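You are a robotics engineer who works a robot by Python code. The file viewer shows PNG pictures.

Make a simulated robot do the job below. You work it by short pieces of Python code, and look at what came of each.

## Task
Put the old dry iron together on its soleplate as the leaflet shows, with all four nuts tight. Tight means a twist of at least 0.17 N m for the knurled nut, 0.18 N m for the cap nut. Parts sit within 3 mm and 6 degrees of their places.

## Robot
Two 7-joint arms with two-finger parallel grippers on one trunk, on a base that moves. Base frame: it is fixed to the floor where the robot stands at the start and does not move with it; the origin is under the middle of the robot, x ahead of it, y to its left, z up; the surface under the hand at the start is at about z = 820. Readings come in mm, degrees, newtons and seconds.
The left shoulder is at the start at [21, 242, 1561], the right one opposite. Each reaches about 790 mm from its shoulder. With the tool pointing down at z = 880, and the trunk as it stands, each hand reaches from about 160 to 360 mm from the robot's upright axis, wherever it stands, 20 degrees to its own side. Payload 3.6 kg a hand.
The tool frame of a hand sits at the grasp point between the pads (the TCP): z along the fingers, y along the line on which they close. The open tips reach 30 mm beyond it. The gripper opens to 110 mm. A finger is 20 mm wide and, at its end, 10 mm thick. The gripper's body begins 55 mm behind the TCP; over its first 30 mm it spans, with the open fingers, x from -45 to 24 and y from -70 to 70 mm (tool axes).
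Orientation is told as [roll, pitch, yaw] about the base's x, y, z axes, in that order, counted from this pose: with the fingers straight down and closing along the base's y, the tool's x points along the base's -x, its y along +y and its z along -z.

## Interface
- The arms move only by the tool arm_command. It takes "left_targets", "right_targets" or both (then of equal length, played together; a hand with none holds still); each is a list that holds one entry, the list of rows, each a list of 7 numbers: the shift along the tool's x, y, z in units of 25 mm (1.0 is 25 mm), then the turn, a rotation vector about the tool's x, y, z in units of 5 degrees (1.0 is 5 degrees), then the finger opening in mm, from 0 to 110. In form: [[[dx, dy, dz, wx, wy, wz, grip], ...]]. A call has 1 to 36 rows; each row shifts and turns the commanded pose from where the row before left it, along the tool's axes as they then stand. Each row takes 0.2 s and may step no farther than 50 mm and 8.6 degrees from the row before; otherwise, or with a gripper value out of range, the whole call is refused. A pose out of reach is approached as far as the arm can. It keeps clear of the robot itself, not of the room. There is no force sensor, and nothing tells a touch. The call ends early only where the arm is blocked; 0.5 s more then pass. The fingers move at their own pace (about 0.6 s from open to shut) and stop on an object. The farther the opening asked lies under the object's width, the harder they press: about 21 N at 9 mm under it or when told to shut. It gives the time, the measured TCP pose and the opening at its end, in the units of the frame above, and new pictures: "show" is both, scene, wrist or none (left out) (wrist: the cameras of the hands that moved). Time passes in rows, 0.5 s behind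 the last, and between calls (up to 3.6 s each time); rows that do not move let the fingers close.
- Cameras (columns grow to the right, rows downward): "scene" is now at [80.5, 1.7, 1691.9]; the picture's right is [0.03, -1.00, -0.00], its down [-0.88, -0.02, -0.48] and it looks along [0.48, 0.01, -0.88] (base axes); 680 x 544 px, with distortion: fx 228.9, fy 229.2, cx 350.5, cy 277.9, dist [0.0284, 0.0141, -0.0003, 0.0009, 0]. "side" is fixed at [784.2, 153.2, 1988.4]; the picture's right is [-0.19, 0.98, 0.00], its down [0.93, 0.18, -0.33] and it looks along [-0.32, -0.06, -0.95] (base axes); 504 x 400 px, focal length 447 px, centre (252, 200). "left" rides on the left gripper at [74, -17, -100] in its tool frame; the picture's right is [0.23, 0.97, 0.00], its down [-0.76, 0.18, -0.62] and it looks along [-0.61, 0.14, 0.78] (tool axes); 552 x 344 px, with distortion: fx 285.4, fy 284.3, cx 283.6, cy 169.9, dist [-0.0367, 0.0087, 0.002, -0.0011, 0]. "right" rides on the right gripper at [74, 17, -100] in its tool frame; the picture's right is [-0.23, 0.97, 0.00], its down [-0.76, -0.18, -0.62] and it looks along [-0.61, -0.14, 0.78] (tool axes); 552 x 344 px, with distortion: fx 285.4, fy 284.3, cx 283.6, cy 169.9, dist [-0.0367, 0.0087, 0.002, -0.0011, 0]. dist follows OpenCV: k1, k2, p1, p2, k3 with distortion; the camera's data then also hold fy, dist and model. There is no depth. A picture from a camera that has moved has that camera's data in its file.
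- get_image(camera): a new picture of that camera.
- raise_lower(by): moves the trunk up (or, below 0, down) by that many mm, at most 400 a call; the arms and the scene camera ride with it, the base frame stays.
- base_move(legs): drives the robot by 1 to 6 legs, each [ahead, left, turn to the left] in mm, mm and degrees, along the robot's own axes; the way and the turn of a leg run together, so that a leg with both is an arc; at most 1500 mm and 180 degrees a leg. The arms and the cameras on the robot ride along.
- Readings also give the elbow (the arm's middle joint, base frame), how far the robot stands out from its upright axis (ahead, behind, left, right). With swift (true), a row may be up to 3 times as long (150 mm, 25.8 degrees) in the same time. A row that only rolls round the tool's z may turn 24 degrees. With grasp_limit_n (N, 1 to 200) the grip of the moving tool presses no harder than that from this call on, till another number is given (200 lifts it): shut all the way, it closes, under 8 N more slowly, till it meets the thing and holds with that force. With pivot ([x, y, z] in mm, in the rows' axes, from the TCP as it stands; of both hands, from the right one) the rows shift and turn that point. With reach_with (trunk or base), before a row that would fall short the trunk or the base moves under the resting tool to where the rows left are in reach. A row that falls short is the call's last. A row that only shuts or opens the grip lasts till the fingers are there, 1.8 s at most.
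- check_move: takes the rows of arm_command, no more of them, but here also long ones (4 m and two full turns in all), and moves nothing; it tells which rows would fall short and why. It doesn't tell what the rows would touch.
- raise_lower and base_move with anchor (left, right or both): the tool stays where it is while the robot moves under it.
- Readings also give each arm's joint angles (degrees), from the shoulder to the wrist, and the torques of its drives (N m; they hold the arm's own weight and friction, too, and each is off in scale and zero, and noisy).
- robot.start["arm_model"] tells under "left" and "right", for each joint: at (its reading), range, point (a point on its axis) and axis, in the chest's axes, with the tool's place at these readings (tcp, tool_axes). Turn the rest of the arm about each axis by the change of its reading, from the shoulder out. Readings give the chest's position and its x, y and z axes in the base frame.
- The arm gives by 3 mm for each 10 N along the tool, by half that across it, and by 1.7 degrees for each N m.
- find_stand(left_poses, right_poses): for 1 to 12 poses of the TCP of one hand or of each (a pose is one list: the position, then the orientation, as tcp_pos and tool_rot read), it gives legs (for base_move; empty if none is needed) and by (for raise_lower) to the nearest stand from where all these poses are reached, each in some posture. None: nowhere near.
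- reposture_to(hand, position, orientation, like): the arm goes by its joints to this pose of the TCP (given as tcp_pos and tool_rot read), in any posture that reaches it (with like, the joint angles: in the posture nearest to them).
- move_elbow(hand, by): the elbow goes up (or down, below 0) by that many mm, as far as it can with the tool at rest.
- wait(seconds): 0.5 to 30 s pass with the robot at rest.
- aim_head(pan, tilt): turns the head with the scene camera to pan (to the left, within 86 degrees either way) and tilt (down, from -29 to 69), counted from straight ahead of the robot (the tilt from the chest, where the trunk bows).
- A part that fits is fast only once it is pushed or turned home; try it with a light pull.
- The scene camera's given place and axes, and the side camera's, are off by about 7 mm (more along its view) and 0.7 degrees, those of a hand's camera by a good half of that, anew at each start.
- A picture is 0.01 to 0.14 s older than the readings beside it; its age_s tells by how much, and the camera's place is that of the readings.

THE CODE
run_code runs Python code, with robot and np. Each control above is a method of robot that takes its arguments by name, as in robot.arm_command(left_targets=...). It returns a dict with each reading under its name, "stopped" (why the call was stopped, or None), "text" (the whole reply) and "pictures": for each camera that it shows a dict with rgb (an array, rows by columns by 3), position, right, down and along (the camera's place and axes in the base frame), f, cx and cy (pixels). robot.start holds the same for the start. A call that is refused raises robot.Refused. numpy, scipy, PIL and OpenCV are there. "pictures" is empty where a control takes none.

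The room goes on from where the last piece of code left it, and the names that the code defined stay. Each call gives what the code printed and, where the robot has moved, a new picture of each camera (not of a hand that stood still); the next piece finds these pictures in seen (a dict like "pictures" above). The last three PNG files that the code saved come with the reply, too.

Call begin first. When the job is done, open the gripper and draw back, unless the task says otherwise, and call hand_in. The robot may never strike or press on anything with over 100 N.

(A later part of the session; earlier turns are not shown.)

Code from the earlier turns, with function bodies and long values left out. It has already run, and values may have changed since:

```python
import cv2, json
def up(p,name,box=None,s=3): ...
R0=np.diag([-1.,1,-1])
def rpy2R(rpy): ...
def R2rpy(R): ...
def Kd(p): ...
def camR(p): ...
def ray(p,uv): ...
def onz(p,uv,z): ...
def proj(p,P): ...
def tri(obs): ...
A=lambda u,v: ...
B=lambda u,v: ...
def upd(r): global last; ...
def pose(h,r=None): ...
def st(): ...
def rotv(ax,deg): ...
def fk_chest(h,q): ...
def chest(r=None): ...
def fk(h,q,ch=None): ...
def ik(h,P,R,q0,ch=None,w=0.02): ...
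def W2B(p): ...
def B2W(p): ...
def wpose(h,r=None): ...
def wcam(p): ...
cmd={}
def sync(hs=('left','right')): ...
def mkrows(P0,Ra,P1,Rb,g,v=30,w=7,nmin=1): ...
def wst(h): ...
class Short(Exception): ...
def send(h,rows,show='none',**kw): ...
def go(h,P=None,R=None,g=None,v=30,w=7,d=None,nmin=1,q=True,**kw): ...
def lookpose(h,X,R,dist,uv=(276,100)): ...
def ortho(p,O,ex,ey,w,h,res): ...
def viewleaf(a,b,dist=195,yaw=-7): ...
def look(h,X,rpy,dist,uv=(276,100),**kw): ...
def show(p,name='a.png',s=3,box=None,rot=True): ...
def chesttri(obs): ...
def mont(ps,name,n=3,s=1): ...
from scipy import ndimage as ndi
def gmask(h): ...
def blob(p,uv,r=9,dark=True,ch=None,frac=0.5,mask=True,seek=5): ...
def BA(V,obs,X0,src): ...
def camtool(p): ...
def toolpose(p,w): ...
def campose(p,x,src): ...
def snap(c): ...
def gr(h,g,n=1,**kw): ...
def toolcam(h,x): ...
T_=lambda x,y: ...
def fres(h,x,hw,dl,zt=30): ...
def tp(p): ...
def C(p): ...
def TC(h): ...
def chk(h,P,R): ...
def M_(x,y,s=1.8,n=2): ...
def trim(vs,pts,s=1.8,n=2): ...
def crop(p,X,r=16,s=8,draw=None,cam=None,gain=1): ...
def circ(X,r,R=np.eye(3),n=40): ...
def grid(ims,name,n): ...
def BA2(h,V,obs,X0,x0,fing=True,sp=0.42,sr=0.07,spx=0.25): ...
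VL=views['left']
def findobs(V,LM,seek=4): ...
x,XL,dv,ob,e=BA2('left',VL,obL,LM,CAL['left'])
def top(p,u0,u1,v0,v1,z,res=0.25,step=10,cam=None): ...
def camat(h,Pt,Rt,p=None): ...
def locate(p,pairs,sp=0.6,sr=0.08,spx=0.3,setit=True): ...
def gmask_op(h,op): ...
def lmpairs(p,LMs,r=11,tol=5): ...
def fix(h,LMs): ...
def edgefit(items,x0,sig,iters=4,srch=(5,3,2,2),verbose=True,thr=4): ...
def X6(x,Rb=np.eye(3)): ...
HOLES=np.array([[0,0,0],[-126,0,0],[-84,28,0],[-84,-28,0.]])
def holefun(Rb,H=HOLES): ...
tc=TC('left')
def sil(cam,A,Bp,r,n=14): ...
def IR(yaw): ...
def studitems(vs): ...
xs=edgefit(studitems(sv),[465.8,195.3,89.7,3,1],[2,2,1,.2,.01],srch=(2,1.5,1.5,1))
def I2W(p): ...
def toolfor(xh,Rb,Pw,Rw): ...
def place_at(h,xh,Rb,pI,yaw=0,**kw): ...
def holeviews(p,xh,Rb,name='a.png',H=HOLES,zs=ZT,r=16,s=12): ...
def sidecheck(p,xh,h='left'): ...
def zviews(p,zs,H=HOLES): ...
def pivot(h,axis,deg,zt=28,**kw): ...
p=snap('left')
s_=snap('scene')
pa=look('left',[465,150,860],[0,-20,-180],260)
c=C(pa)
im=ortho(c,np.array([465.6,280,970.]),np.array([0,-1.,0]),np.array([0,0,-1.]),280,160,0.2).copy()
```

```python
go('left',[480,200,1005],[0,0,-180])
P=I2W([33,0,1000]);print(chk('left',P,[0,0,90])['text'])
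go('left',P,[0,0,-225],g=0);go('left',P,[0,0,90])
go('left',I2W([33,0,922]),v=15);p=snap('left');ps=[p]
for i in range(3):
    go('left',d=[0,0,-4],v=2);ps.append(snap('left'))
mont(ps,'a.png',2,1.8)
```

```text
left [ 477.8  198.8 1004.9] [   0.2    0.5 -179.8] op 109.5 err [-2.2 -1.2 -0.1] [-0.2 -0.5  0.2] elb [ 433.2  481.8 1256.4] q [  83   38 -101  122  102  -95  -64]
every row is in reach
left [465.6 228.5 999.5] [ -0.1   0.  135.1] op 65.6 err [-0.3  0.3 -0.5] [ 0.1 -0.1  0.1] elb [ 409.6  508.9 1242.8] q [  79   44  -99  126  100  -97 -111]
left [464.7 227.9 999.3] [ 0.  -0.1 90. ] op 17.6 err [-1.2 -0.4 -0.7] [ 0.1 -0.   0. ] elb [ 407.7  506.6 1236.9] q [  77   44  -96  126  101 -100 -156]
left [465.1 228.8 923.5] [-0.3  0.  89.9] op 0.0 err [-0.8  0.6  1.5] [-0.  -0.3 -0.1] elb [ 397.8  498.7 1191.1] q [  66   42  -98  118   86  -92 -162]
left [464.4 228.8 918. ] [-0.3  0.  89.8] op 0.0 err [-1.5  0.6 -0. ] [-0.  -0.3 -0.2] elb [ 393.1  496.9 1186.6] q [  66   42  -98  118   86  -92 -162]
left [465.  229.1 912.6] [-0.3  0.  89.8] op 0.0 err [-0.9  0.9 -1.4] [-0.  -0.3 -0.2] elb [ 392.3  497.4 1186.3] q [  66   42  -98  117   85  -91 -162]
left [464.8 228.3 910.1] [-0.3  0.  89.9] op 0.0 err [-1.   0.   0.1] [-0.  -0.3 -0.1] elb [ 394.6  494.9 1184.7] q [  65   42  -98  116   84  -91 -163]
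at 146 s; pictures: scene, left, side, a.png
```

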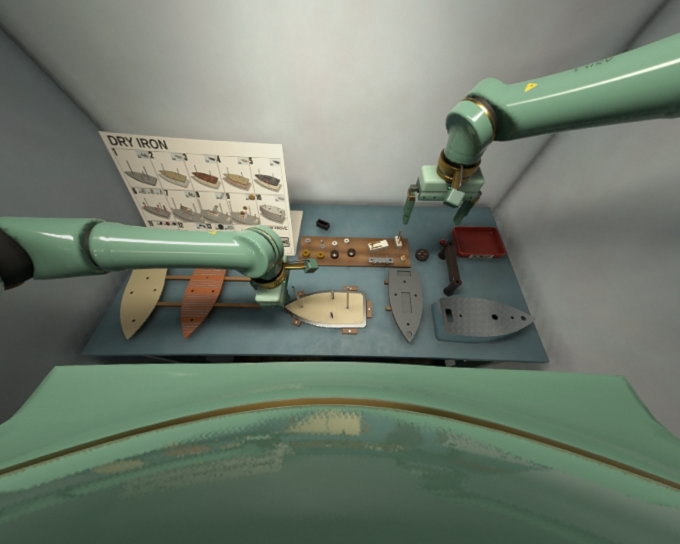

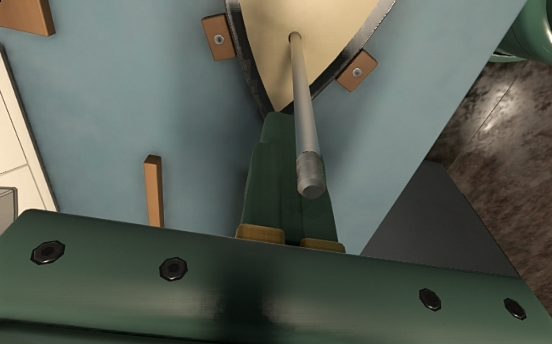

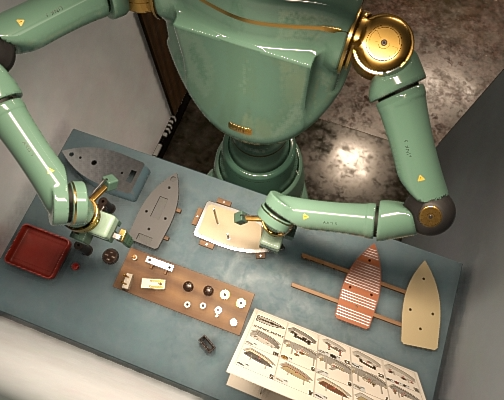

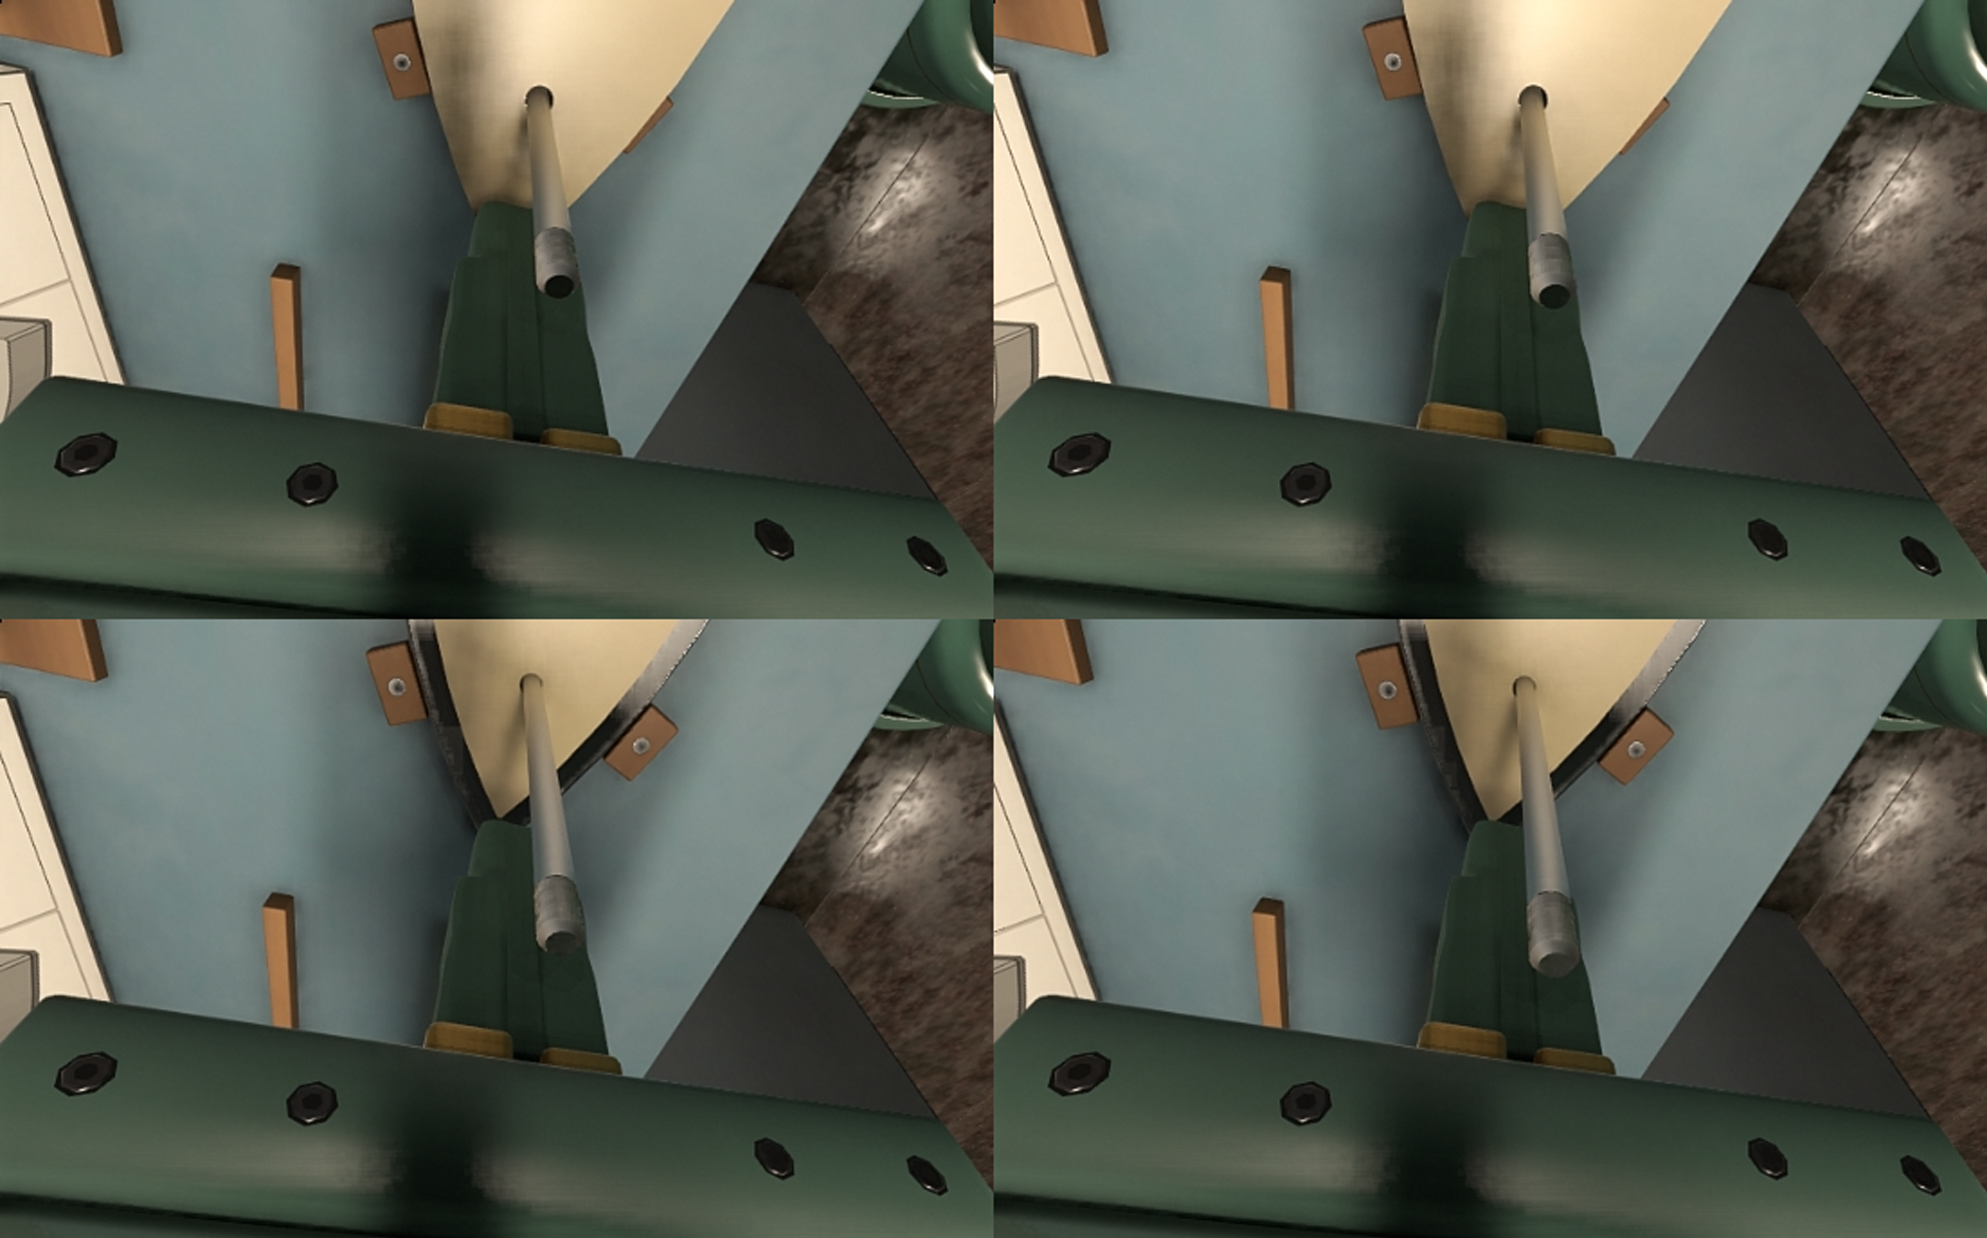

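```python
go('left',d=[0,0,95],v=15);gr('left',110,grasp_limit_n=200)
go('left',[480,200,1005],[0,0,-180])
pa=look('left',[465,140,840],[0,-20,-180],270)
def sideortho(p,name,u=465.6,z0=810,z1=970,res=0.2):
    c=C(p);im=ortho(c,np.array([u,280,z1*1.]),np.array([0,-1.,0]),np.array([0,0,-1.]),280,z1-z0,res).copy()
    for z in range(z0+10,z1,10):cv2.putText(im,str(z),(0,int((z1-z)/res)+4),0,.45,(255,255,0));cv2.line(im,(35,int((z1-z)/res)),(60,int((z1-z)/res)),(255,255,0))
    up(im,name,None,1)
sideortho(pa,'a.png',z0=780)
xs2=edgefit(studitems([pa]),np.r_[xs[:4],1],[1,1,.5,.01,.0001],srch=(2,1.5,1.5,1))
go('left',[500,330,1000],[0,0,-180]);go('left',[502,476.8,930],[0,0,-180.3])
LE={k:XL[k] for k in XL if k[0]=='e'}
p=fix('left',LE);show(p,'b.png',2.5)
```

```text
left [ 464.3  230.4 1004.3] [-0.4 -0.1 90. ] op 0.0 err [-1.6  2.2 -0.7] [ 0.1 -0.4 -0. ] elb [ 405.   510.5 1240.2] q [  78   45  -96  127  101 -100 -155]
opening 110.0
left [ 479.6  201.4 1004.7] [   0.1    0.  -179.9] op 110.0 err [-0.4  1.4 -0.3] [-0.1 -0.   0.1] elb [ 431.7  483.4 1258. ] q [  84   38 -102  122  102  -95  -65]
left [549.4 141.  963.5] [  0.  -20.1 179.9] op 110.0 err [-0.7 -0.8  0.1] [ 0.   0.1 -0.1] elb [ 466.8  378.  1224.5] q [  78   18  -98   79  128 -101  -88]
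edgefit [465.96, 195.51, 89.79, 2.81, 1.0] n 165 med 0.11 sd [0.19, 0.05, 0.11, 0.01, 0.0]
left [496.6 329.9 999.9] [ -0.2   0.1 179.9] op 110.0 err [-3.4 -0.1 -0.1] [ 0.2 -0.1 -0.1] elb [ 344.2  568.5 1260. ] q [ 79  60 -97 122 101 -93 -89]
left [500.4 478.8 931. ] [ -0.3   0.  180. ] op 110.0 err [-1.6  2.   1. ] [ 0.3 -0.   0.3] elb [ 274.   602.6 1257.1] q [  68   74  -95  105   95  -75 -123]
locate n 3 shift [-0.8, -1.11, 0.14, -0.03, 0.01, -0.02] res 0.15 -> [499.76, 476.84, 931.31] [-0.26, 0.1, -179.99]
at 157 s; pictures: scene, left, side, a.png, b.png
```

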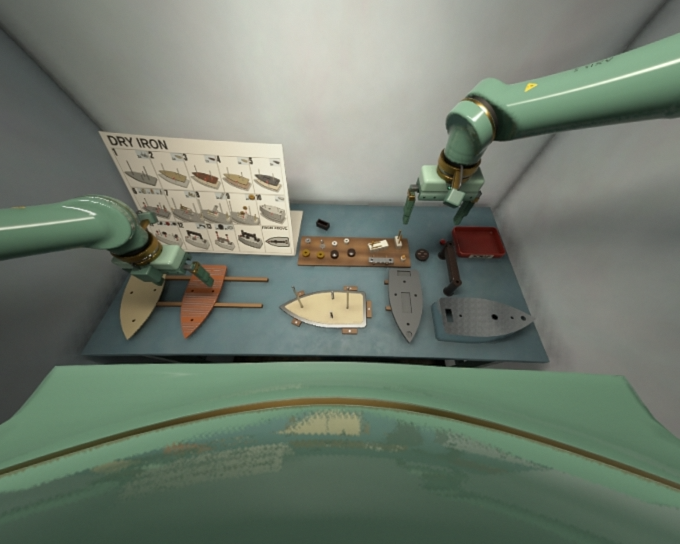

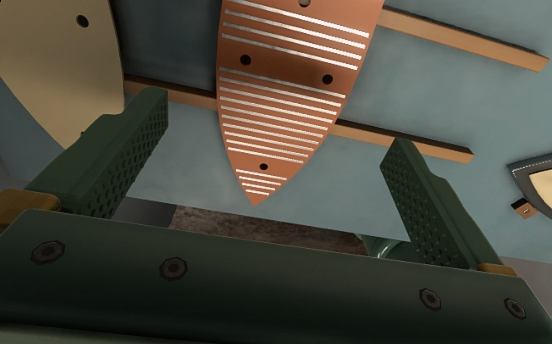

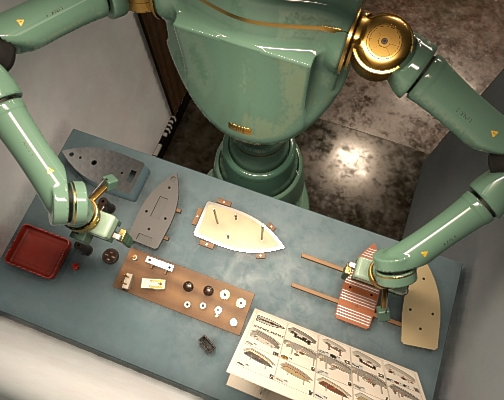

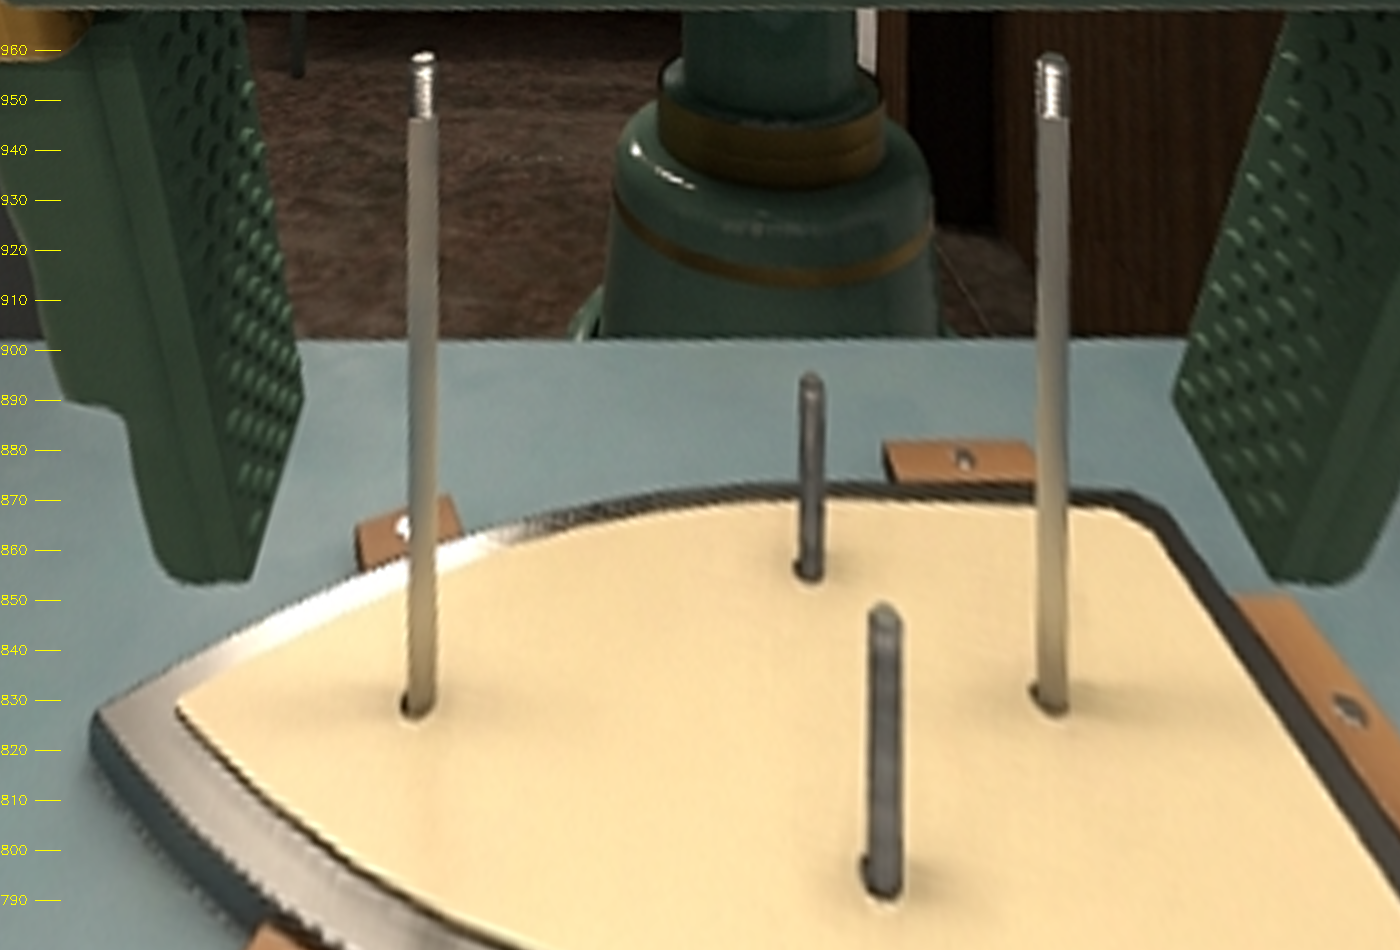

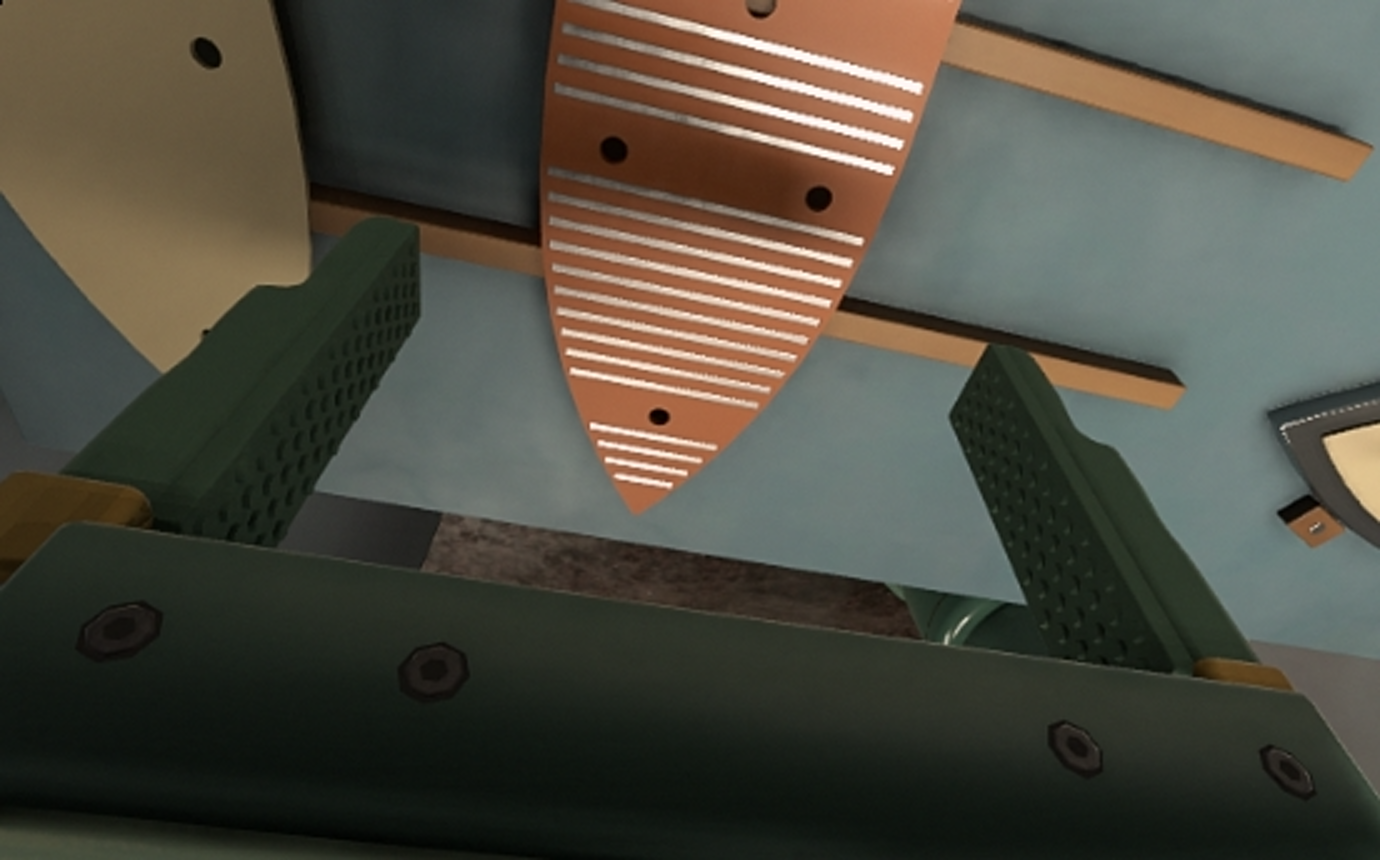

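```python
go('left',[503,476.8,872],[0,0,-180.3],g=104,v=20);p=fix('left',LE)
go('left',[503,476.8,858],[0,0,-180.3],v=6);p0=fix('left',LE)
gr('left',80,grasp_limit_n=20)
p1=snap('left')
go('left',d=[0,0,15],v=5);p2=snap('left')
go('left',d=[0,0,130],v=20);p3=snap('left')
mk=gmask_op('left',93)
for p in(p1,p2,p3):
    xh=edgefit([(p['rgb'],tc,mk,holefun(R0))],[-79,0,23,0,0,0,3.6],[3,3,1,1,1,1,.1])
P,R=X6(xh,R0)
grid([crop(p,P+R@h,16,12,[circ(P+R@h,xh[6],R),circ(P+R@(h-[0,0,3]),xh[6],R)],cam=tc,gain=1.3) for p in(p1,p3) for h in HOLES],'a.png',4)
```

```text
left [504.5 476.7 871.4] [  0.1   0.  179.7] op 103.8 err [ 1.5 -0.1 -0.6] [-0.1  0.  -0. ] elb [ 293.9  588.3 1228.2] q [  61   68  -96   96   90  -66 -128]
locate n 4 shift [-0.59, 0.43, 0.64, -0.0, 0.01, 0.05] res 2.94 -> [504.6, 477.21, 871.93] [0.17, 0.05, 179.72]
left [502.2 478.3 857.3] [  0.1   0.1 179.7] op 103.8 err [-0.8  1.5 -0.7] [-0.1 -0.1 -0. ] elb [ 298.8  584.4 1227.1] q [  62   67  -99   94   89  -63 -128]
locate n 3 shift [0.21, -0.3, 0.54, -0.01, 0.02, 0.07] res 2.79 -> [502.45, 477.48, 857.7] [0.16, 0.09, 179.74]
opening 92.5
left [501.2 478.4 872.5] [  0.1   0.1 179.7] op 92.5 err [-1.2  0.9 -0.2] [ 0.1 -0.  -0. ] elb [ 294.3  590.3 1232.2] q [  63   68  -98   97   90  -65 -128]
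left [ 501.5  478.2 1002.2] [  0.1   0.1 179.7] op 80.3 err [-1.   0.7 -0.5] [ 0.1 -0.  -0. ] elb [ 257.7  611.6 1275.9] q [  75   79  -91  112  105  -87 -120]
edgefit [-77.52, -0.04, 22.63, 0.33, 0.23, -0.08, 3.61] n 96 med 0.07 sd [0.09, 0.14, 0.54, 0.19, 0.41, 0.09, 0.02]
edgefit [-77.55, -0.03, 22.88, 0.59, 0.3, -0.08, 3.59] n 88 med 0.09 sd [0.11, 0.18, 0.62, 0.24, 0.48, 0.11, 0.03]
edgefit [-77.39, -0.6, 22.85, 0.01, 0.29, -0.17, 3.69] n 26 med 0.7 sd [0.51, 1.85, 1.01, 1.0, 1.04, 0.84, 0.09]
at 162 s; pictures: scene, left, side, a.png
```

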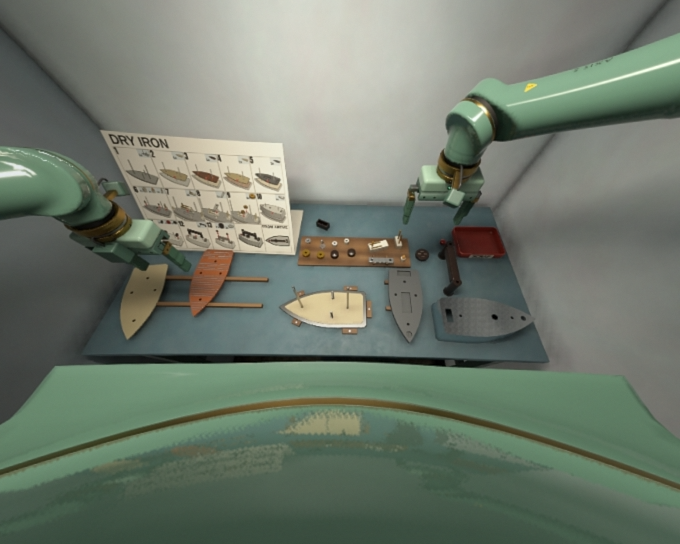

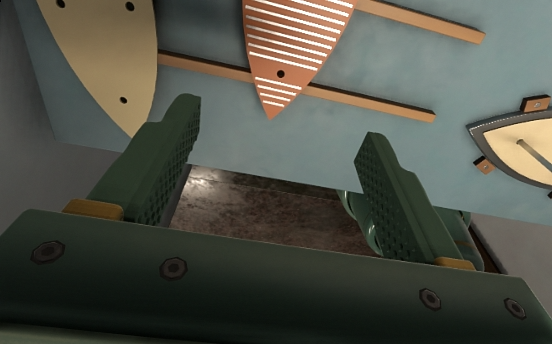

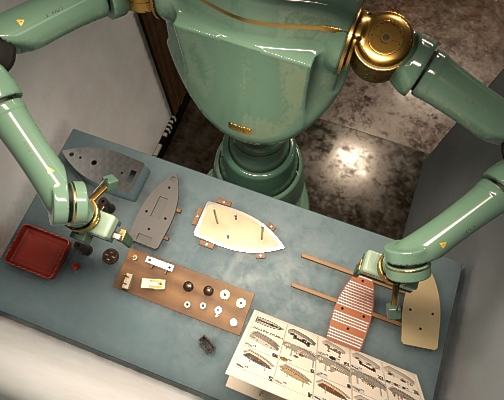

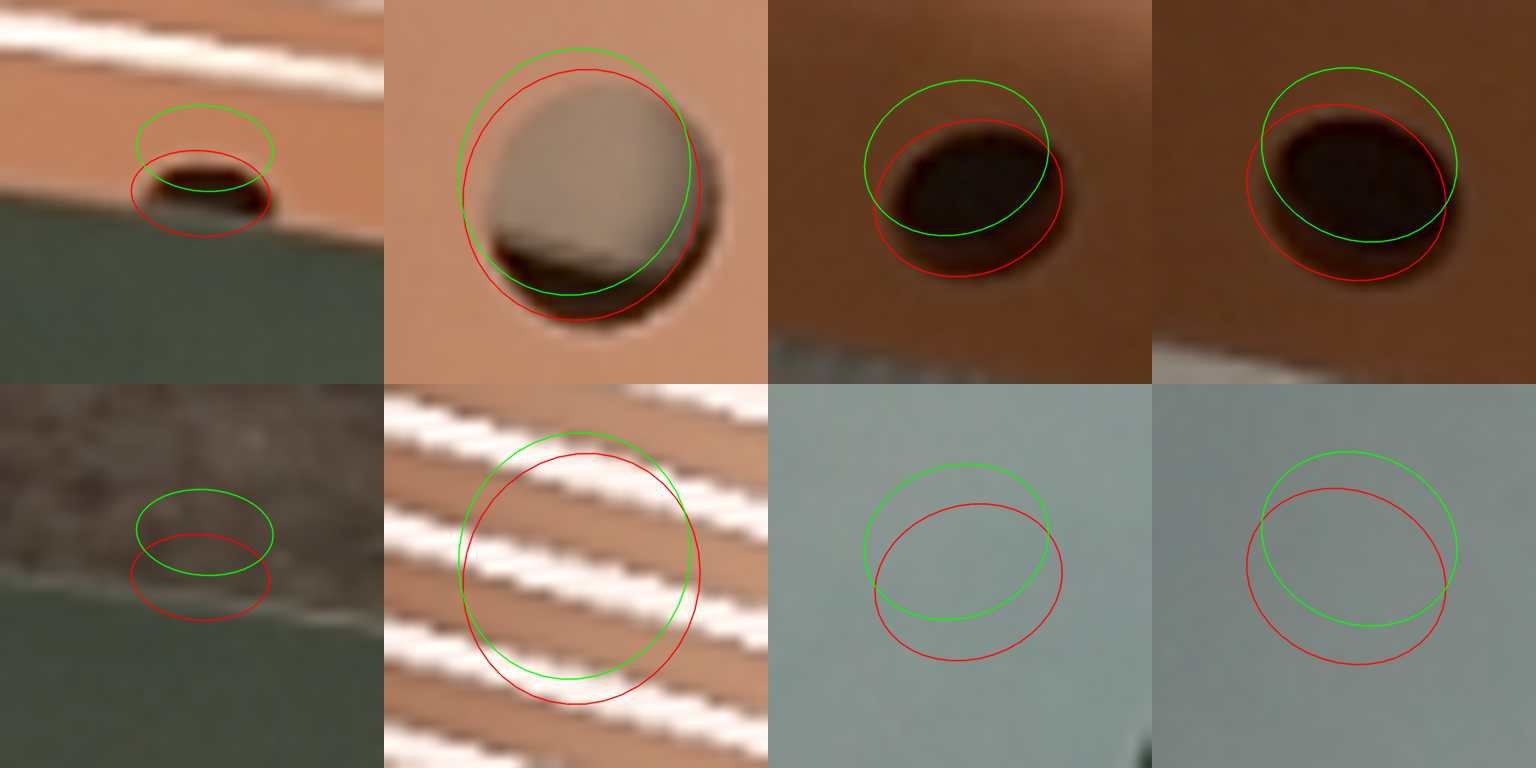

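```python
gr('left',110,grasp_limit_n=200)
pe=look('left',[560,470,835],[0,0,-90],260)
pe2=look('left',[560,470,835],[0,0,-20],260)
grid([top(pe,400,680,380,600,835,0.25),top(pe2,400,680,380,600,835,0.25)],'a.png',2)
mont([p1,p2],'b.png',2,1.8)
```

```text
opening 109.9
left [556.9 502.  970.9] [ -0.1   0.  -90.1] op 109.9 err [-2.  -1.7 -0.1] [ 0.   0.1 -0.1] elb [ 300.7  593.6 1264.5] q [ 75  69 -93  93 106 -83 -41]
left [527.8 478.8 971.3] [  0.4   0.1 -20.4] op 109.9 err [-0.2 -1.7  0.3] [ 0.4 -0.  -0.4] elb [ 288.   601.4 1271.5] q [ 78  73 -99 104 102 -81  36]
at 168 s; pictures: scene, left, side, a.png, b.png
```

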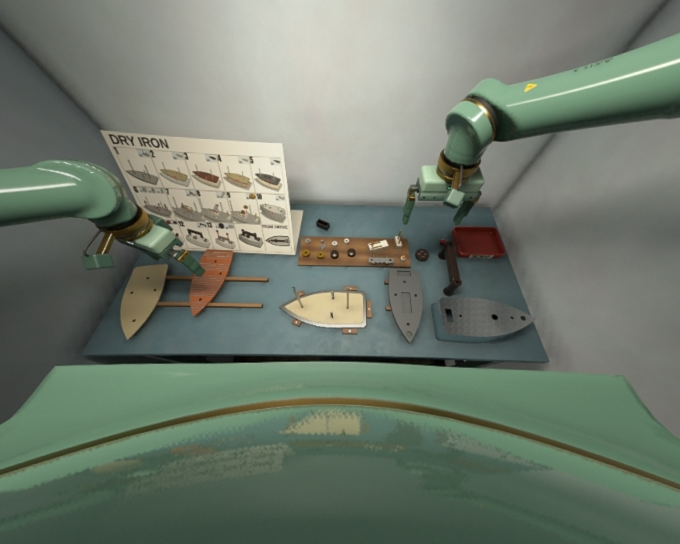

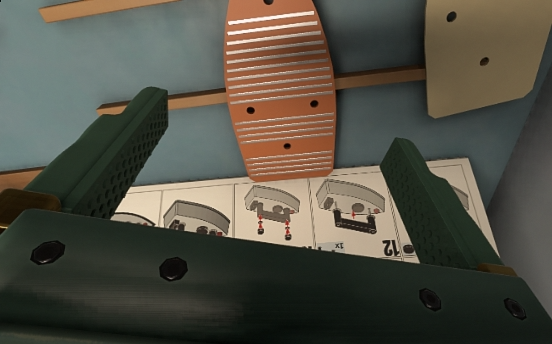

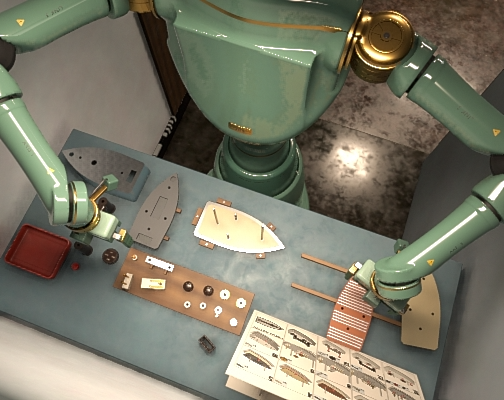

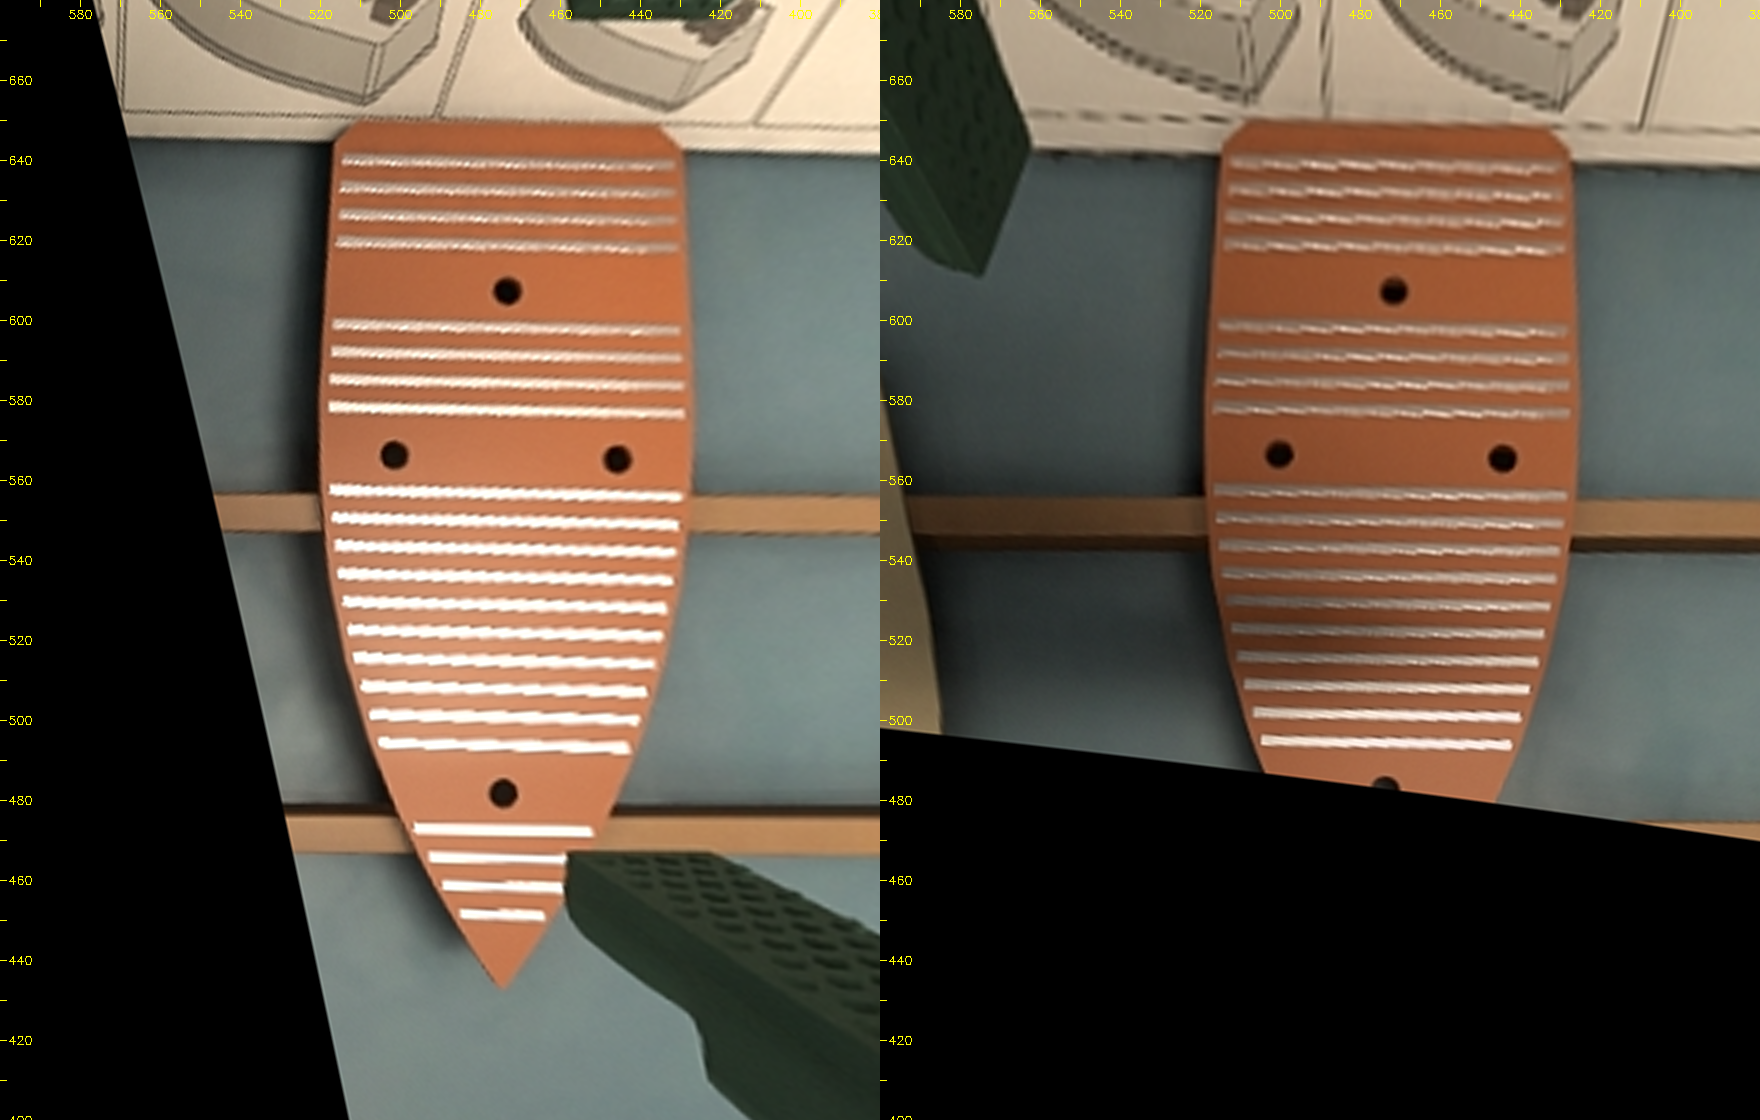

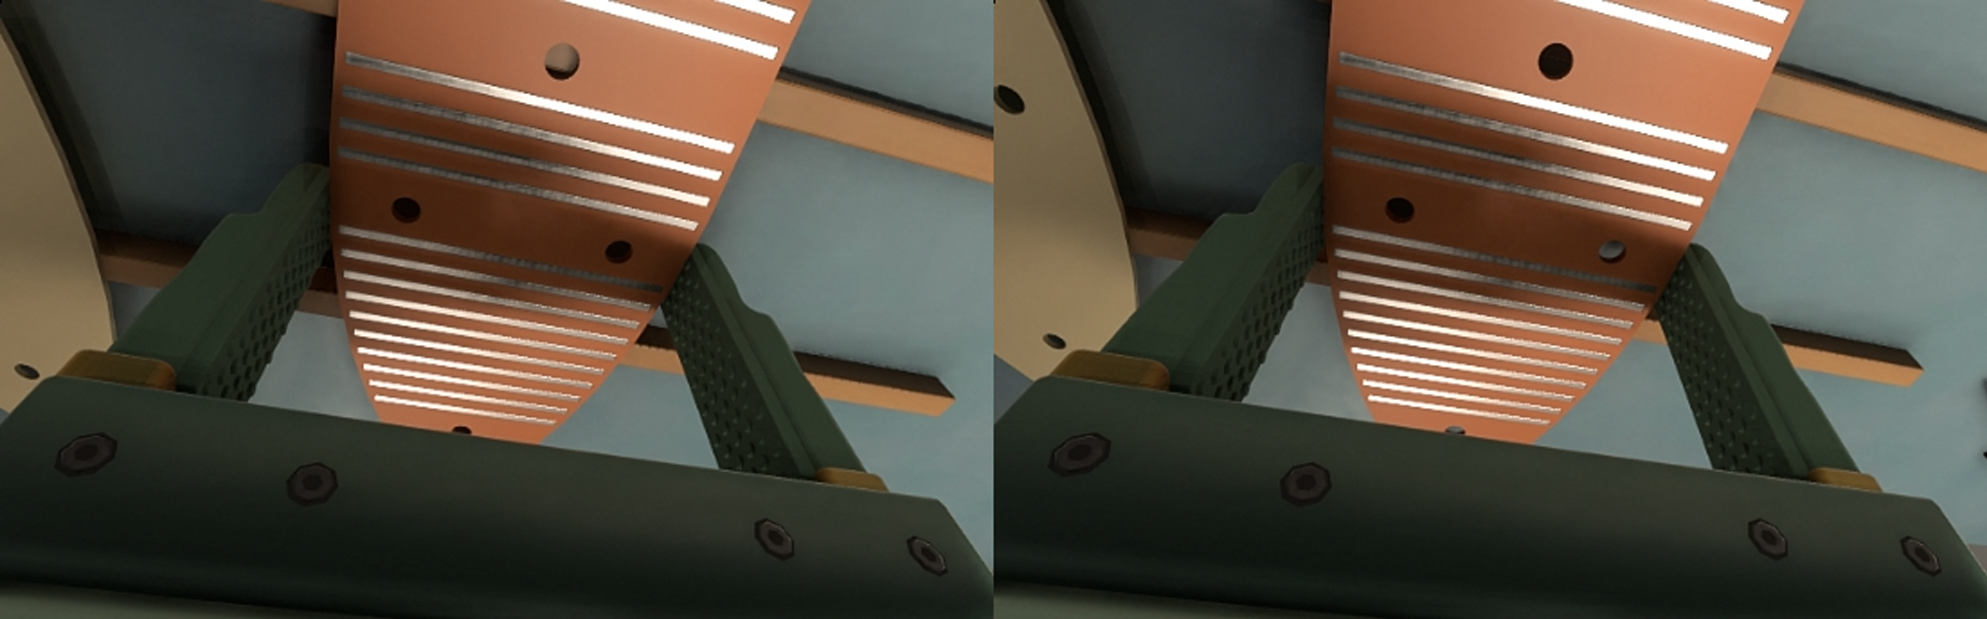

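```python
def wfun(yaw0,H=HOLES):
    return holefun(IR(yaw0),H)
its=[(p['rgb'],C(p),gmask_op('left',110),wfun(180)) for p in(pe,pe2)]
xe=edgefit(its,[482,474,835,0,0,-0.7,3.6],[3,3,1,1,1,1,.1])
# outline from mica A view
p=VL[8];c=C(p);z=833.6
A0=np.r_[XL['aF'][:2],z];RA=IR(180-0.32)
res=0.2;im=ortho(c,A0+RA@[55,55,0],RA@[-1,0,0],RA@[0,-1,0],230,110,res)
g=im[...,0].astype(float)-im[...,2].astype(float)*0.6
m=ndi.binary_fill_holes(g>85);lab,n=ndi.label(m);m=lab==lab[275,600]
xs_=55-np.arange(m.shape[1])*res
hi=np.array([55-np.argmax(m[:,i])*res if m[:,i].any() else 0 for i in range(m.shape[1])]);lo=np.array([55-(m.shape[0]-1-np.argmax(m[::-1,i]))*res if m[:,i].any() else 0 for i in range(m.shape[1])])
for x_ in range(45,-170,-5):
    i=int((55-x_)/res);print(x_,round(hi[i],1),round(lo[i],1),round(hi[i]-lo[i],1),end=' | ')
print();print('COM',(m.sum(0)*xs_).sum()/m.sum(),'area',m.sum()*res*res)
up(im,'a.png',None,1.5)
```

```text
edgefit [482.17, 474.66, 836.12, -0.42, 1.51, -1.25, 3.47] n 230 med 0.31 sd [0.08, 0.16, 0.35, 0.39, 0.24, 0.1, 0.04]
45 2.4 -2.4 4.8 | 40 6.2 -6.0 12.2 | 35 9.4 -9.2 18.6 | 30 12.2 -12.4 24.6 | 25 15.4 -15.4 30.8 | 20 18.4 -18.4 36.8 | 15 20.8 -20.8 41.6 | 10 23.4 -23.4 46.8 | 5 26.0 -26.0 52.0 | 0 28.0 -28.2 56.2 | -5 30.2 -30.2 60.4 | -10 32.2 -32.2 64.4 | -15 34.0 -34.2 68.2 | -20 35.6 -35.6 71.2 | -25 37.2 -37.2 74.4 | -30 38.6 -38.8 77.4 | -35 40.0 -40.0 80.0 | -40 40.8 -41.0 81.8 | -45 52.4 -42.2 94.6 | -50 52.0 -43.2 95.2 | -55 44.0 -44.0 88.0 | -60 44.4 -44.6 89.0 | -65 45.0 -45.2 90.2 | -70 45.6 -45.8 91.4 | -75 46.0 -46.2 92.2 | -80 46.2 -46.4 92.6 | -85 46.4 -46.6 93.0 | -90 46.4 -46.8 93.2 | -95 46.8 -46.8 93.6 | -100 46.6 -46.8 93.4 | -105 46.4 -46.6 93.0 | -110 46.2 -46.4 92.6 | -115 46.0 -46.0 92.0 | -120 45.8 -45.8 91.6 | -125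 52.2 -45.8 98.0 | -130 52.0 -45.6 97.6 | -135 45.0 -45.2 90.2 | -140 44.8 -44.8 89.6 | -145 44.4 -44.6 89.0 | -150 44.4 -44.6 89.0 | -155 44.0 -44.2 88.2 | -160 43.8 -44.0 87.8 | -165 41.4 -38.4 79.8 | 
COM -78.00125997124196 area 16051.160000000002
at 168 s; pictures: a.png
```

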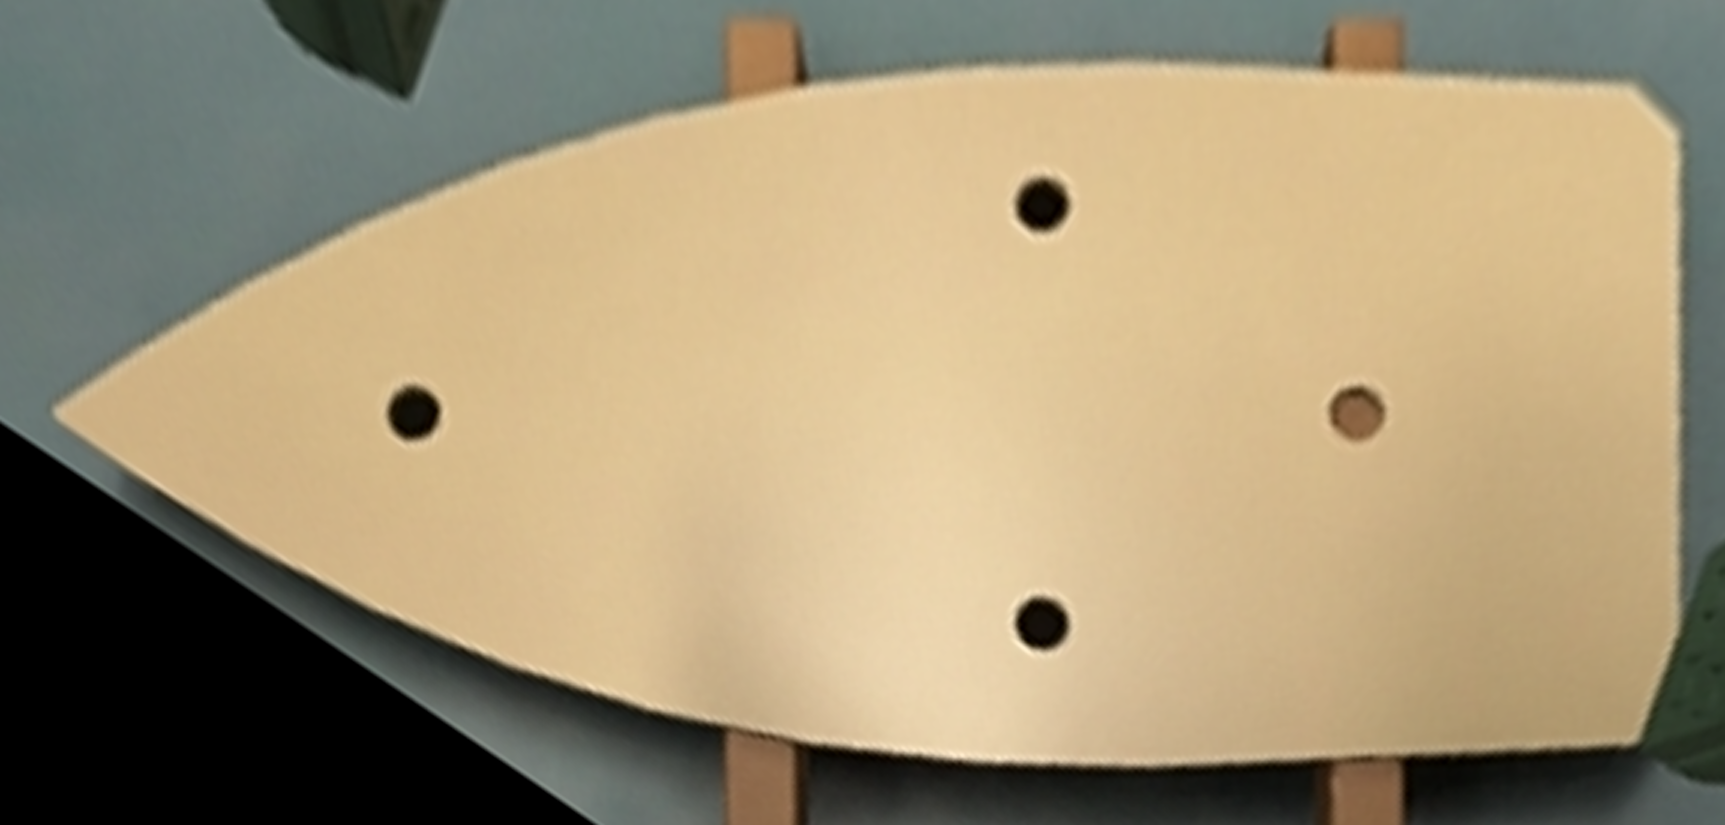

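```python
Pe,Re=X6(xe,IR(180))
LE={'e%d'%i:Pe+Re@h-[0,0,.7] for i,h in enumerate(HOLES)}
Pg=Pe+Re@[-87,0,0]
go('left',[540,475,960],[0,0,-100]);go('left',[Pg[0],Pg[1],900],[0,0,-181.2],g=104);p=fix('left',LE)
go('left',[Pg[0],Pg[1],872],[0,0,-181.2],v=15);p=fix('left',LE)
go('left',[Pg[0],Pg[1],854],[0,0,-181.2],v=6);p0=fix('left',LE)
gr('left',0,grasp_limit_n=200)
def inhand(x0,h='left',p=None):
    p=p or snap(h);x=edgefit([(p['rgb'],TC(h),gmask_op(h,p['op']),holefun(R0))],x0,[3,3,1.5,1.5,1.5,1.5,.1]);return x,p
xh,p1=inhand([-87,0,19,0,0,0,3.6])
go('left',d=[-3,0,12],v=4);xh,p2=inhand(xh)
upd(robot.wait(seconds=6));xh,p3=inhand(xh)
mont([p0,p1,p2,p3],'a.png',2,1.8)
```

```text
left [539.5 472.4 960.4] [  -0.4    0.2 -100.2] op 109.9 err [-0.5 -2.6  0.4] [ 0.3  0.4 -0.2] elb [ 302.2  590.9 1261.1] q [ 74  69 -95 100 102 -82 -44]
left [567.3 470.7 898.6] [ -0.2  -0.3 178.4] op 103.9 err [-1.8 -2.  -1.4] [ 0.2  0.3 -0.4] elb [ 333.2  567.8 1228.8] q [  68   61  -95   86   99  -74 -131]
locate n 4 shift [-0.19, -0.65, -0.05, -0.02, -0.0, -0.03] res 0.3 -> [567.69, 469.77, 898.58] [-0.25, -0.28, 178.39]
left [569.4 474.7 874.4] [  0.3   0.2 178.4] op 103.9 err [0.3 2.  2.4] [-0.3 -0.2 -0.4] elb [ 335.8  561.9 1215.5] q [  65   59  -95   82   97  -69 -135]
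locate n 3 shift [0.47, -0.89, -0.8, -0.02, -0.01, -0.03] res 0.27 -> [569.32, 473.02, 873.12] [0.3, 0.23, 178.43]
left [567.5 474.7 853.5] [ -0.3   0.1 179. ] op 103.9 err [-1.7  2.  -0.5] [ 0.3 -0.1  0.2] elb [ 343.3  555.6 1205.7] q [  63   56  -95   79   96  -67 -136]
locate n 3 shift [0.75, -0.31, -0.72, -0.02, -0.0, -0.05] res 0.29 -> [569.19, 473.54, 853.34] [-0.26, 0.14, 179.05]
opening 93.2
edgefit [-87.21, -0.28, 17.4, -0.32, -1.43, 0.06, 3.59] n 96 med 0.06 sd [0.1, 0.15, 0.56, 0.18, 0.44, 0.09, 0.02]
left [565.3 474.9 866.2] [ -0.3   0.1 179. ] op 93.2 err [-0.9  1.3  0.9] [ 0.  0. -0.] elb [ 338.1  560.8 1210.7] q [  64   58  -95   82   96  -69 -134]
edgefit [-87.24, -0.32, 17.18, -0.31, -1.61, 0.09, 3.58] n 96 med 0.06 sd [0.1, 0.15, 0.52, 0.18, 0.41, 0.09, 0.02]
edgefit [-87.24, -0.29, 17.18, -0.31, -1.62, 0.08, 3.59] n 96 med 0.07 sd [0.1, 0.15, 0.52, 0.18, 0.41, 0.09, 0.02]
at 184 s; pictures: scene, left, side, a.png
```

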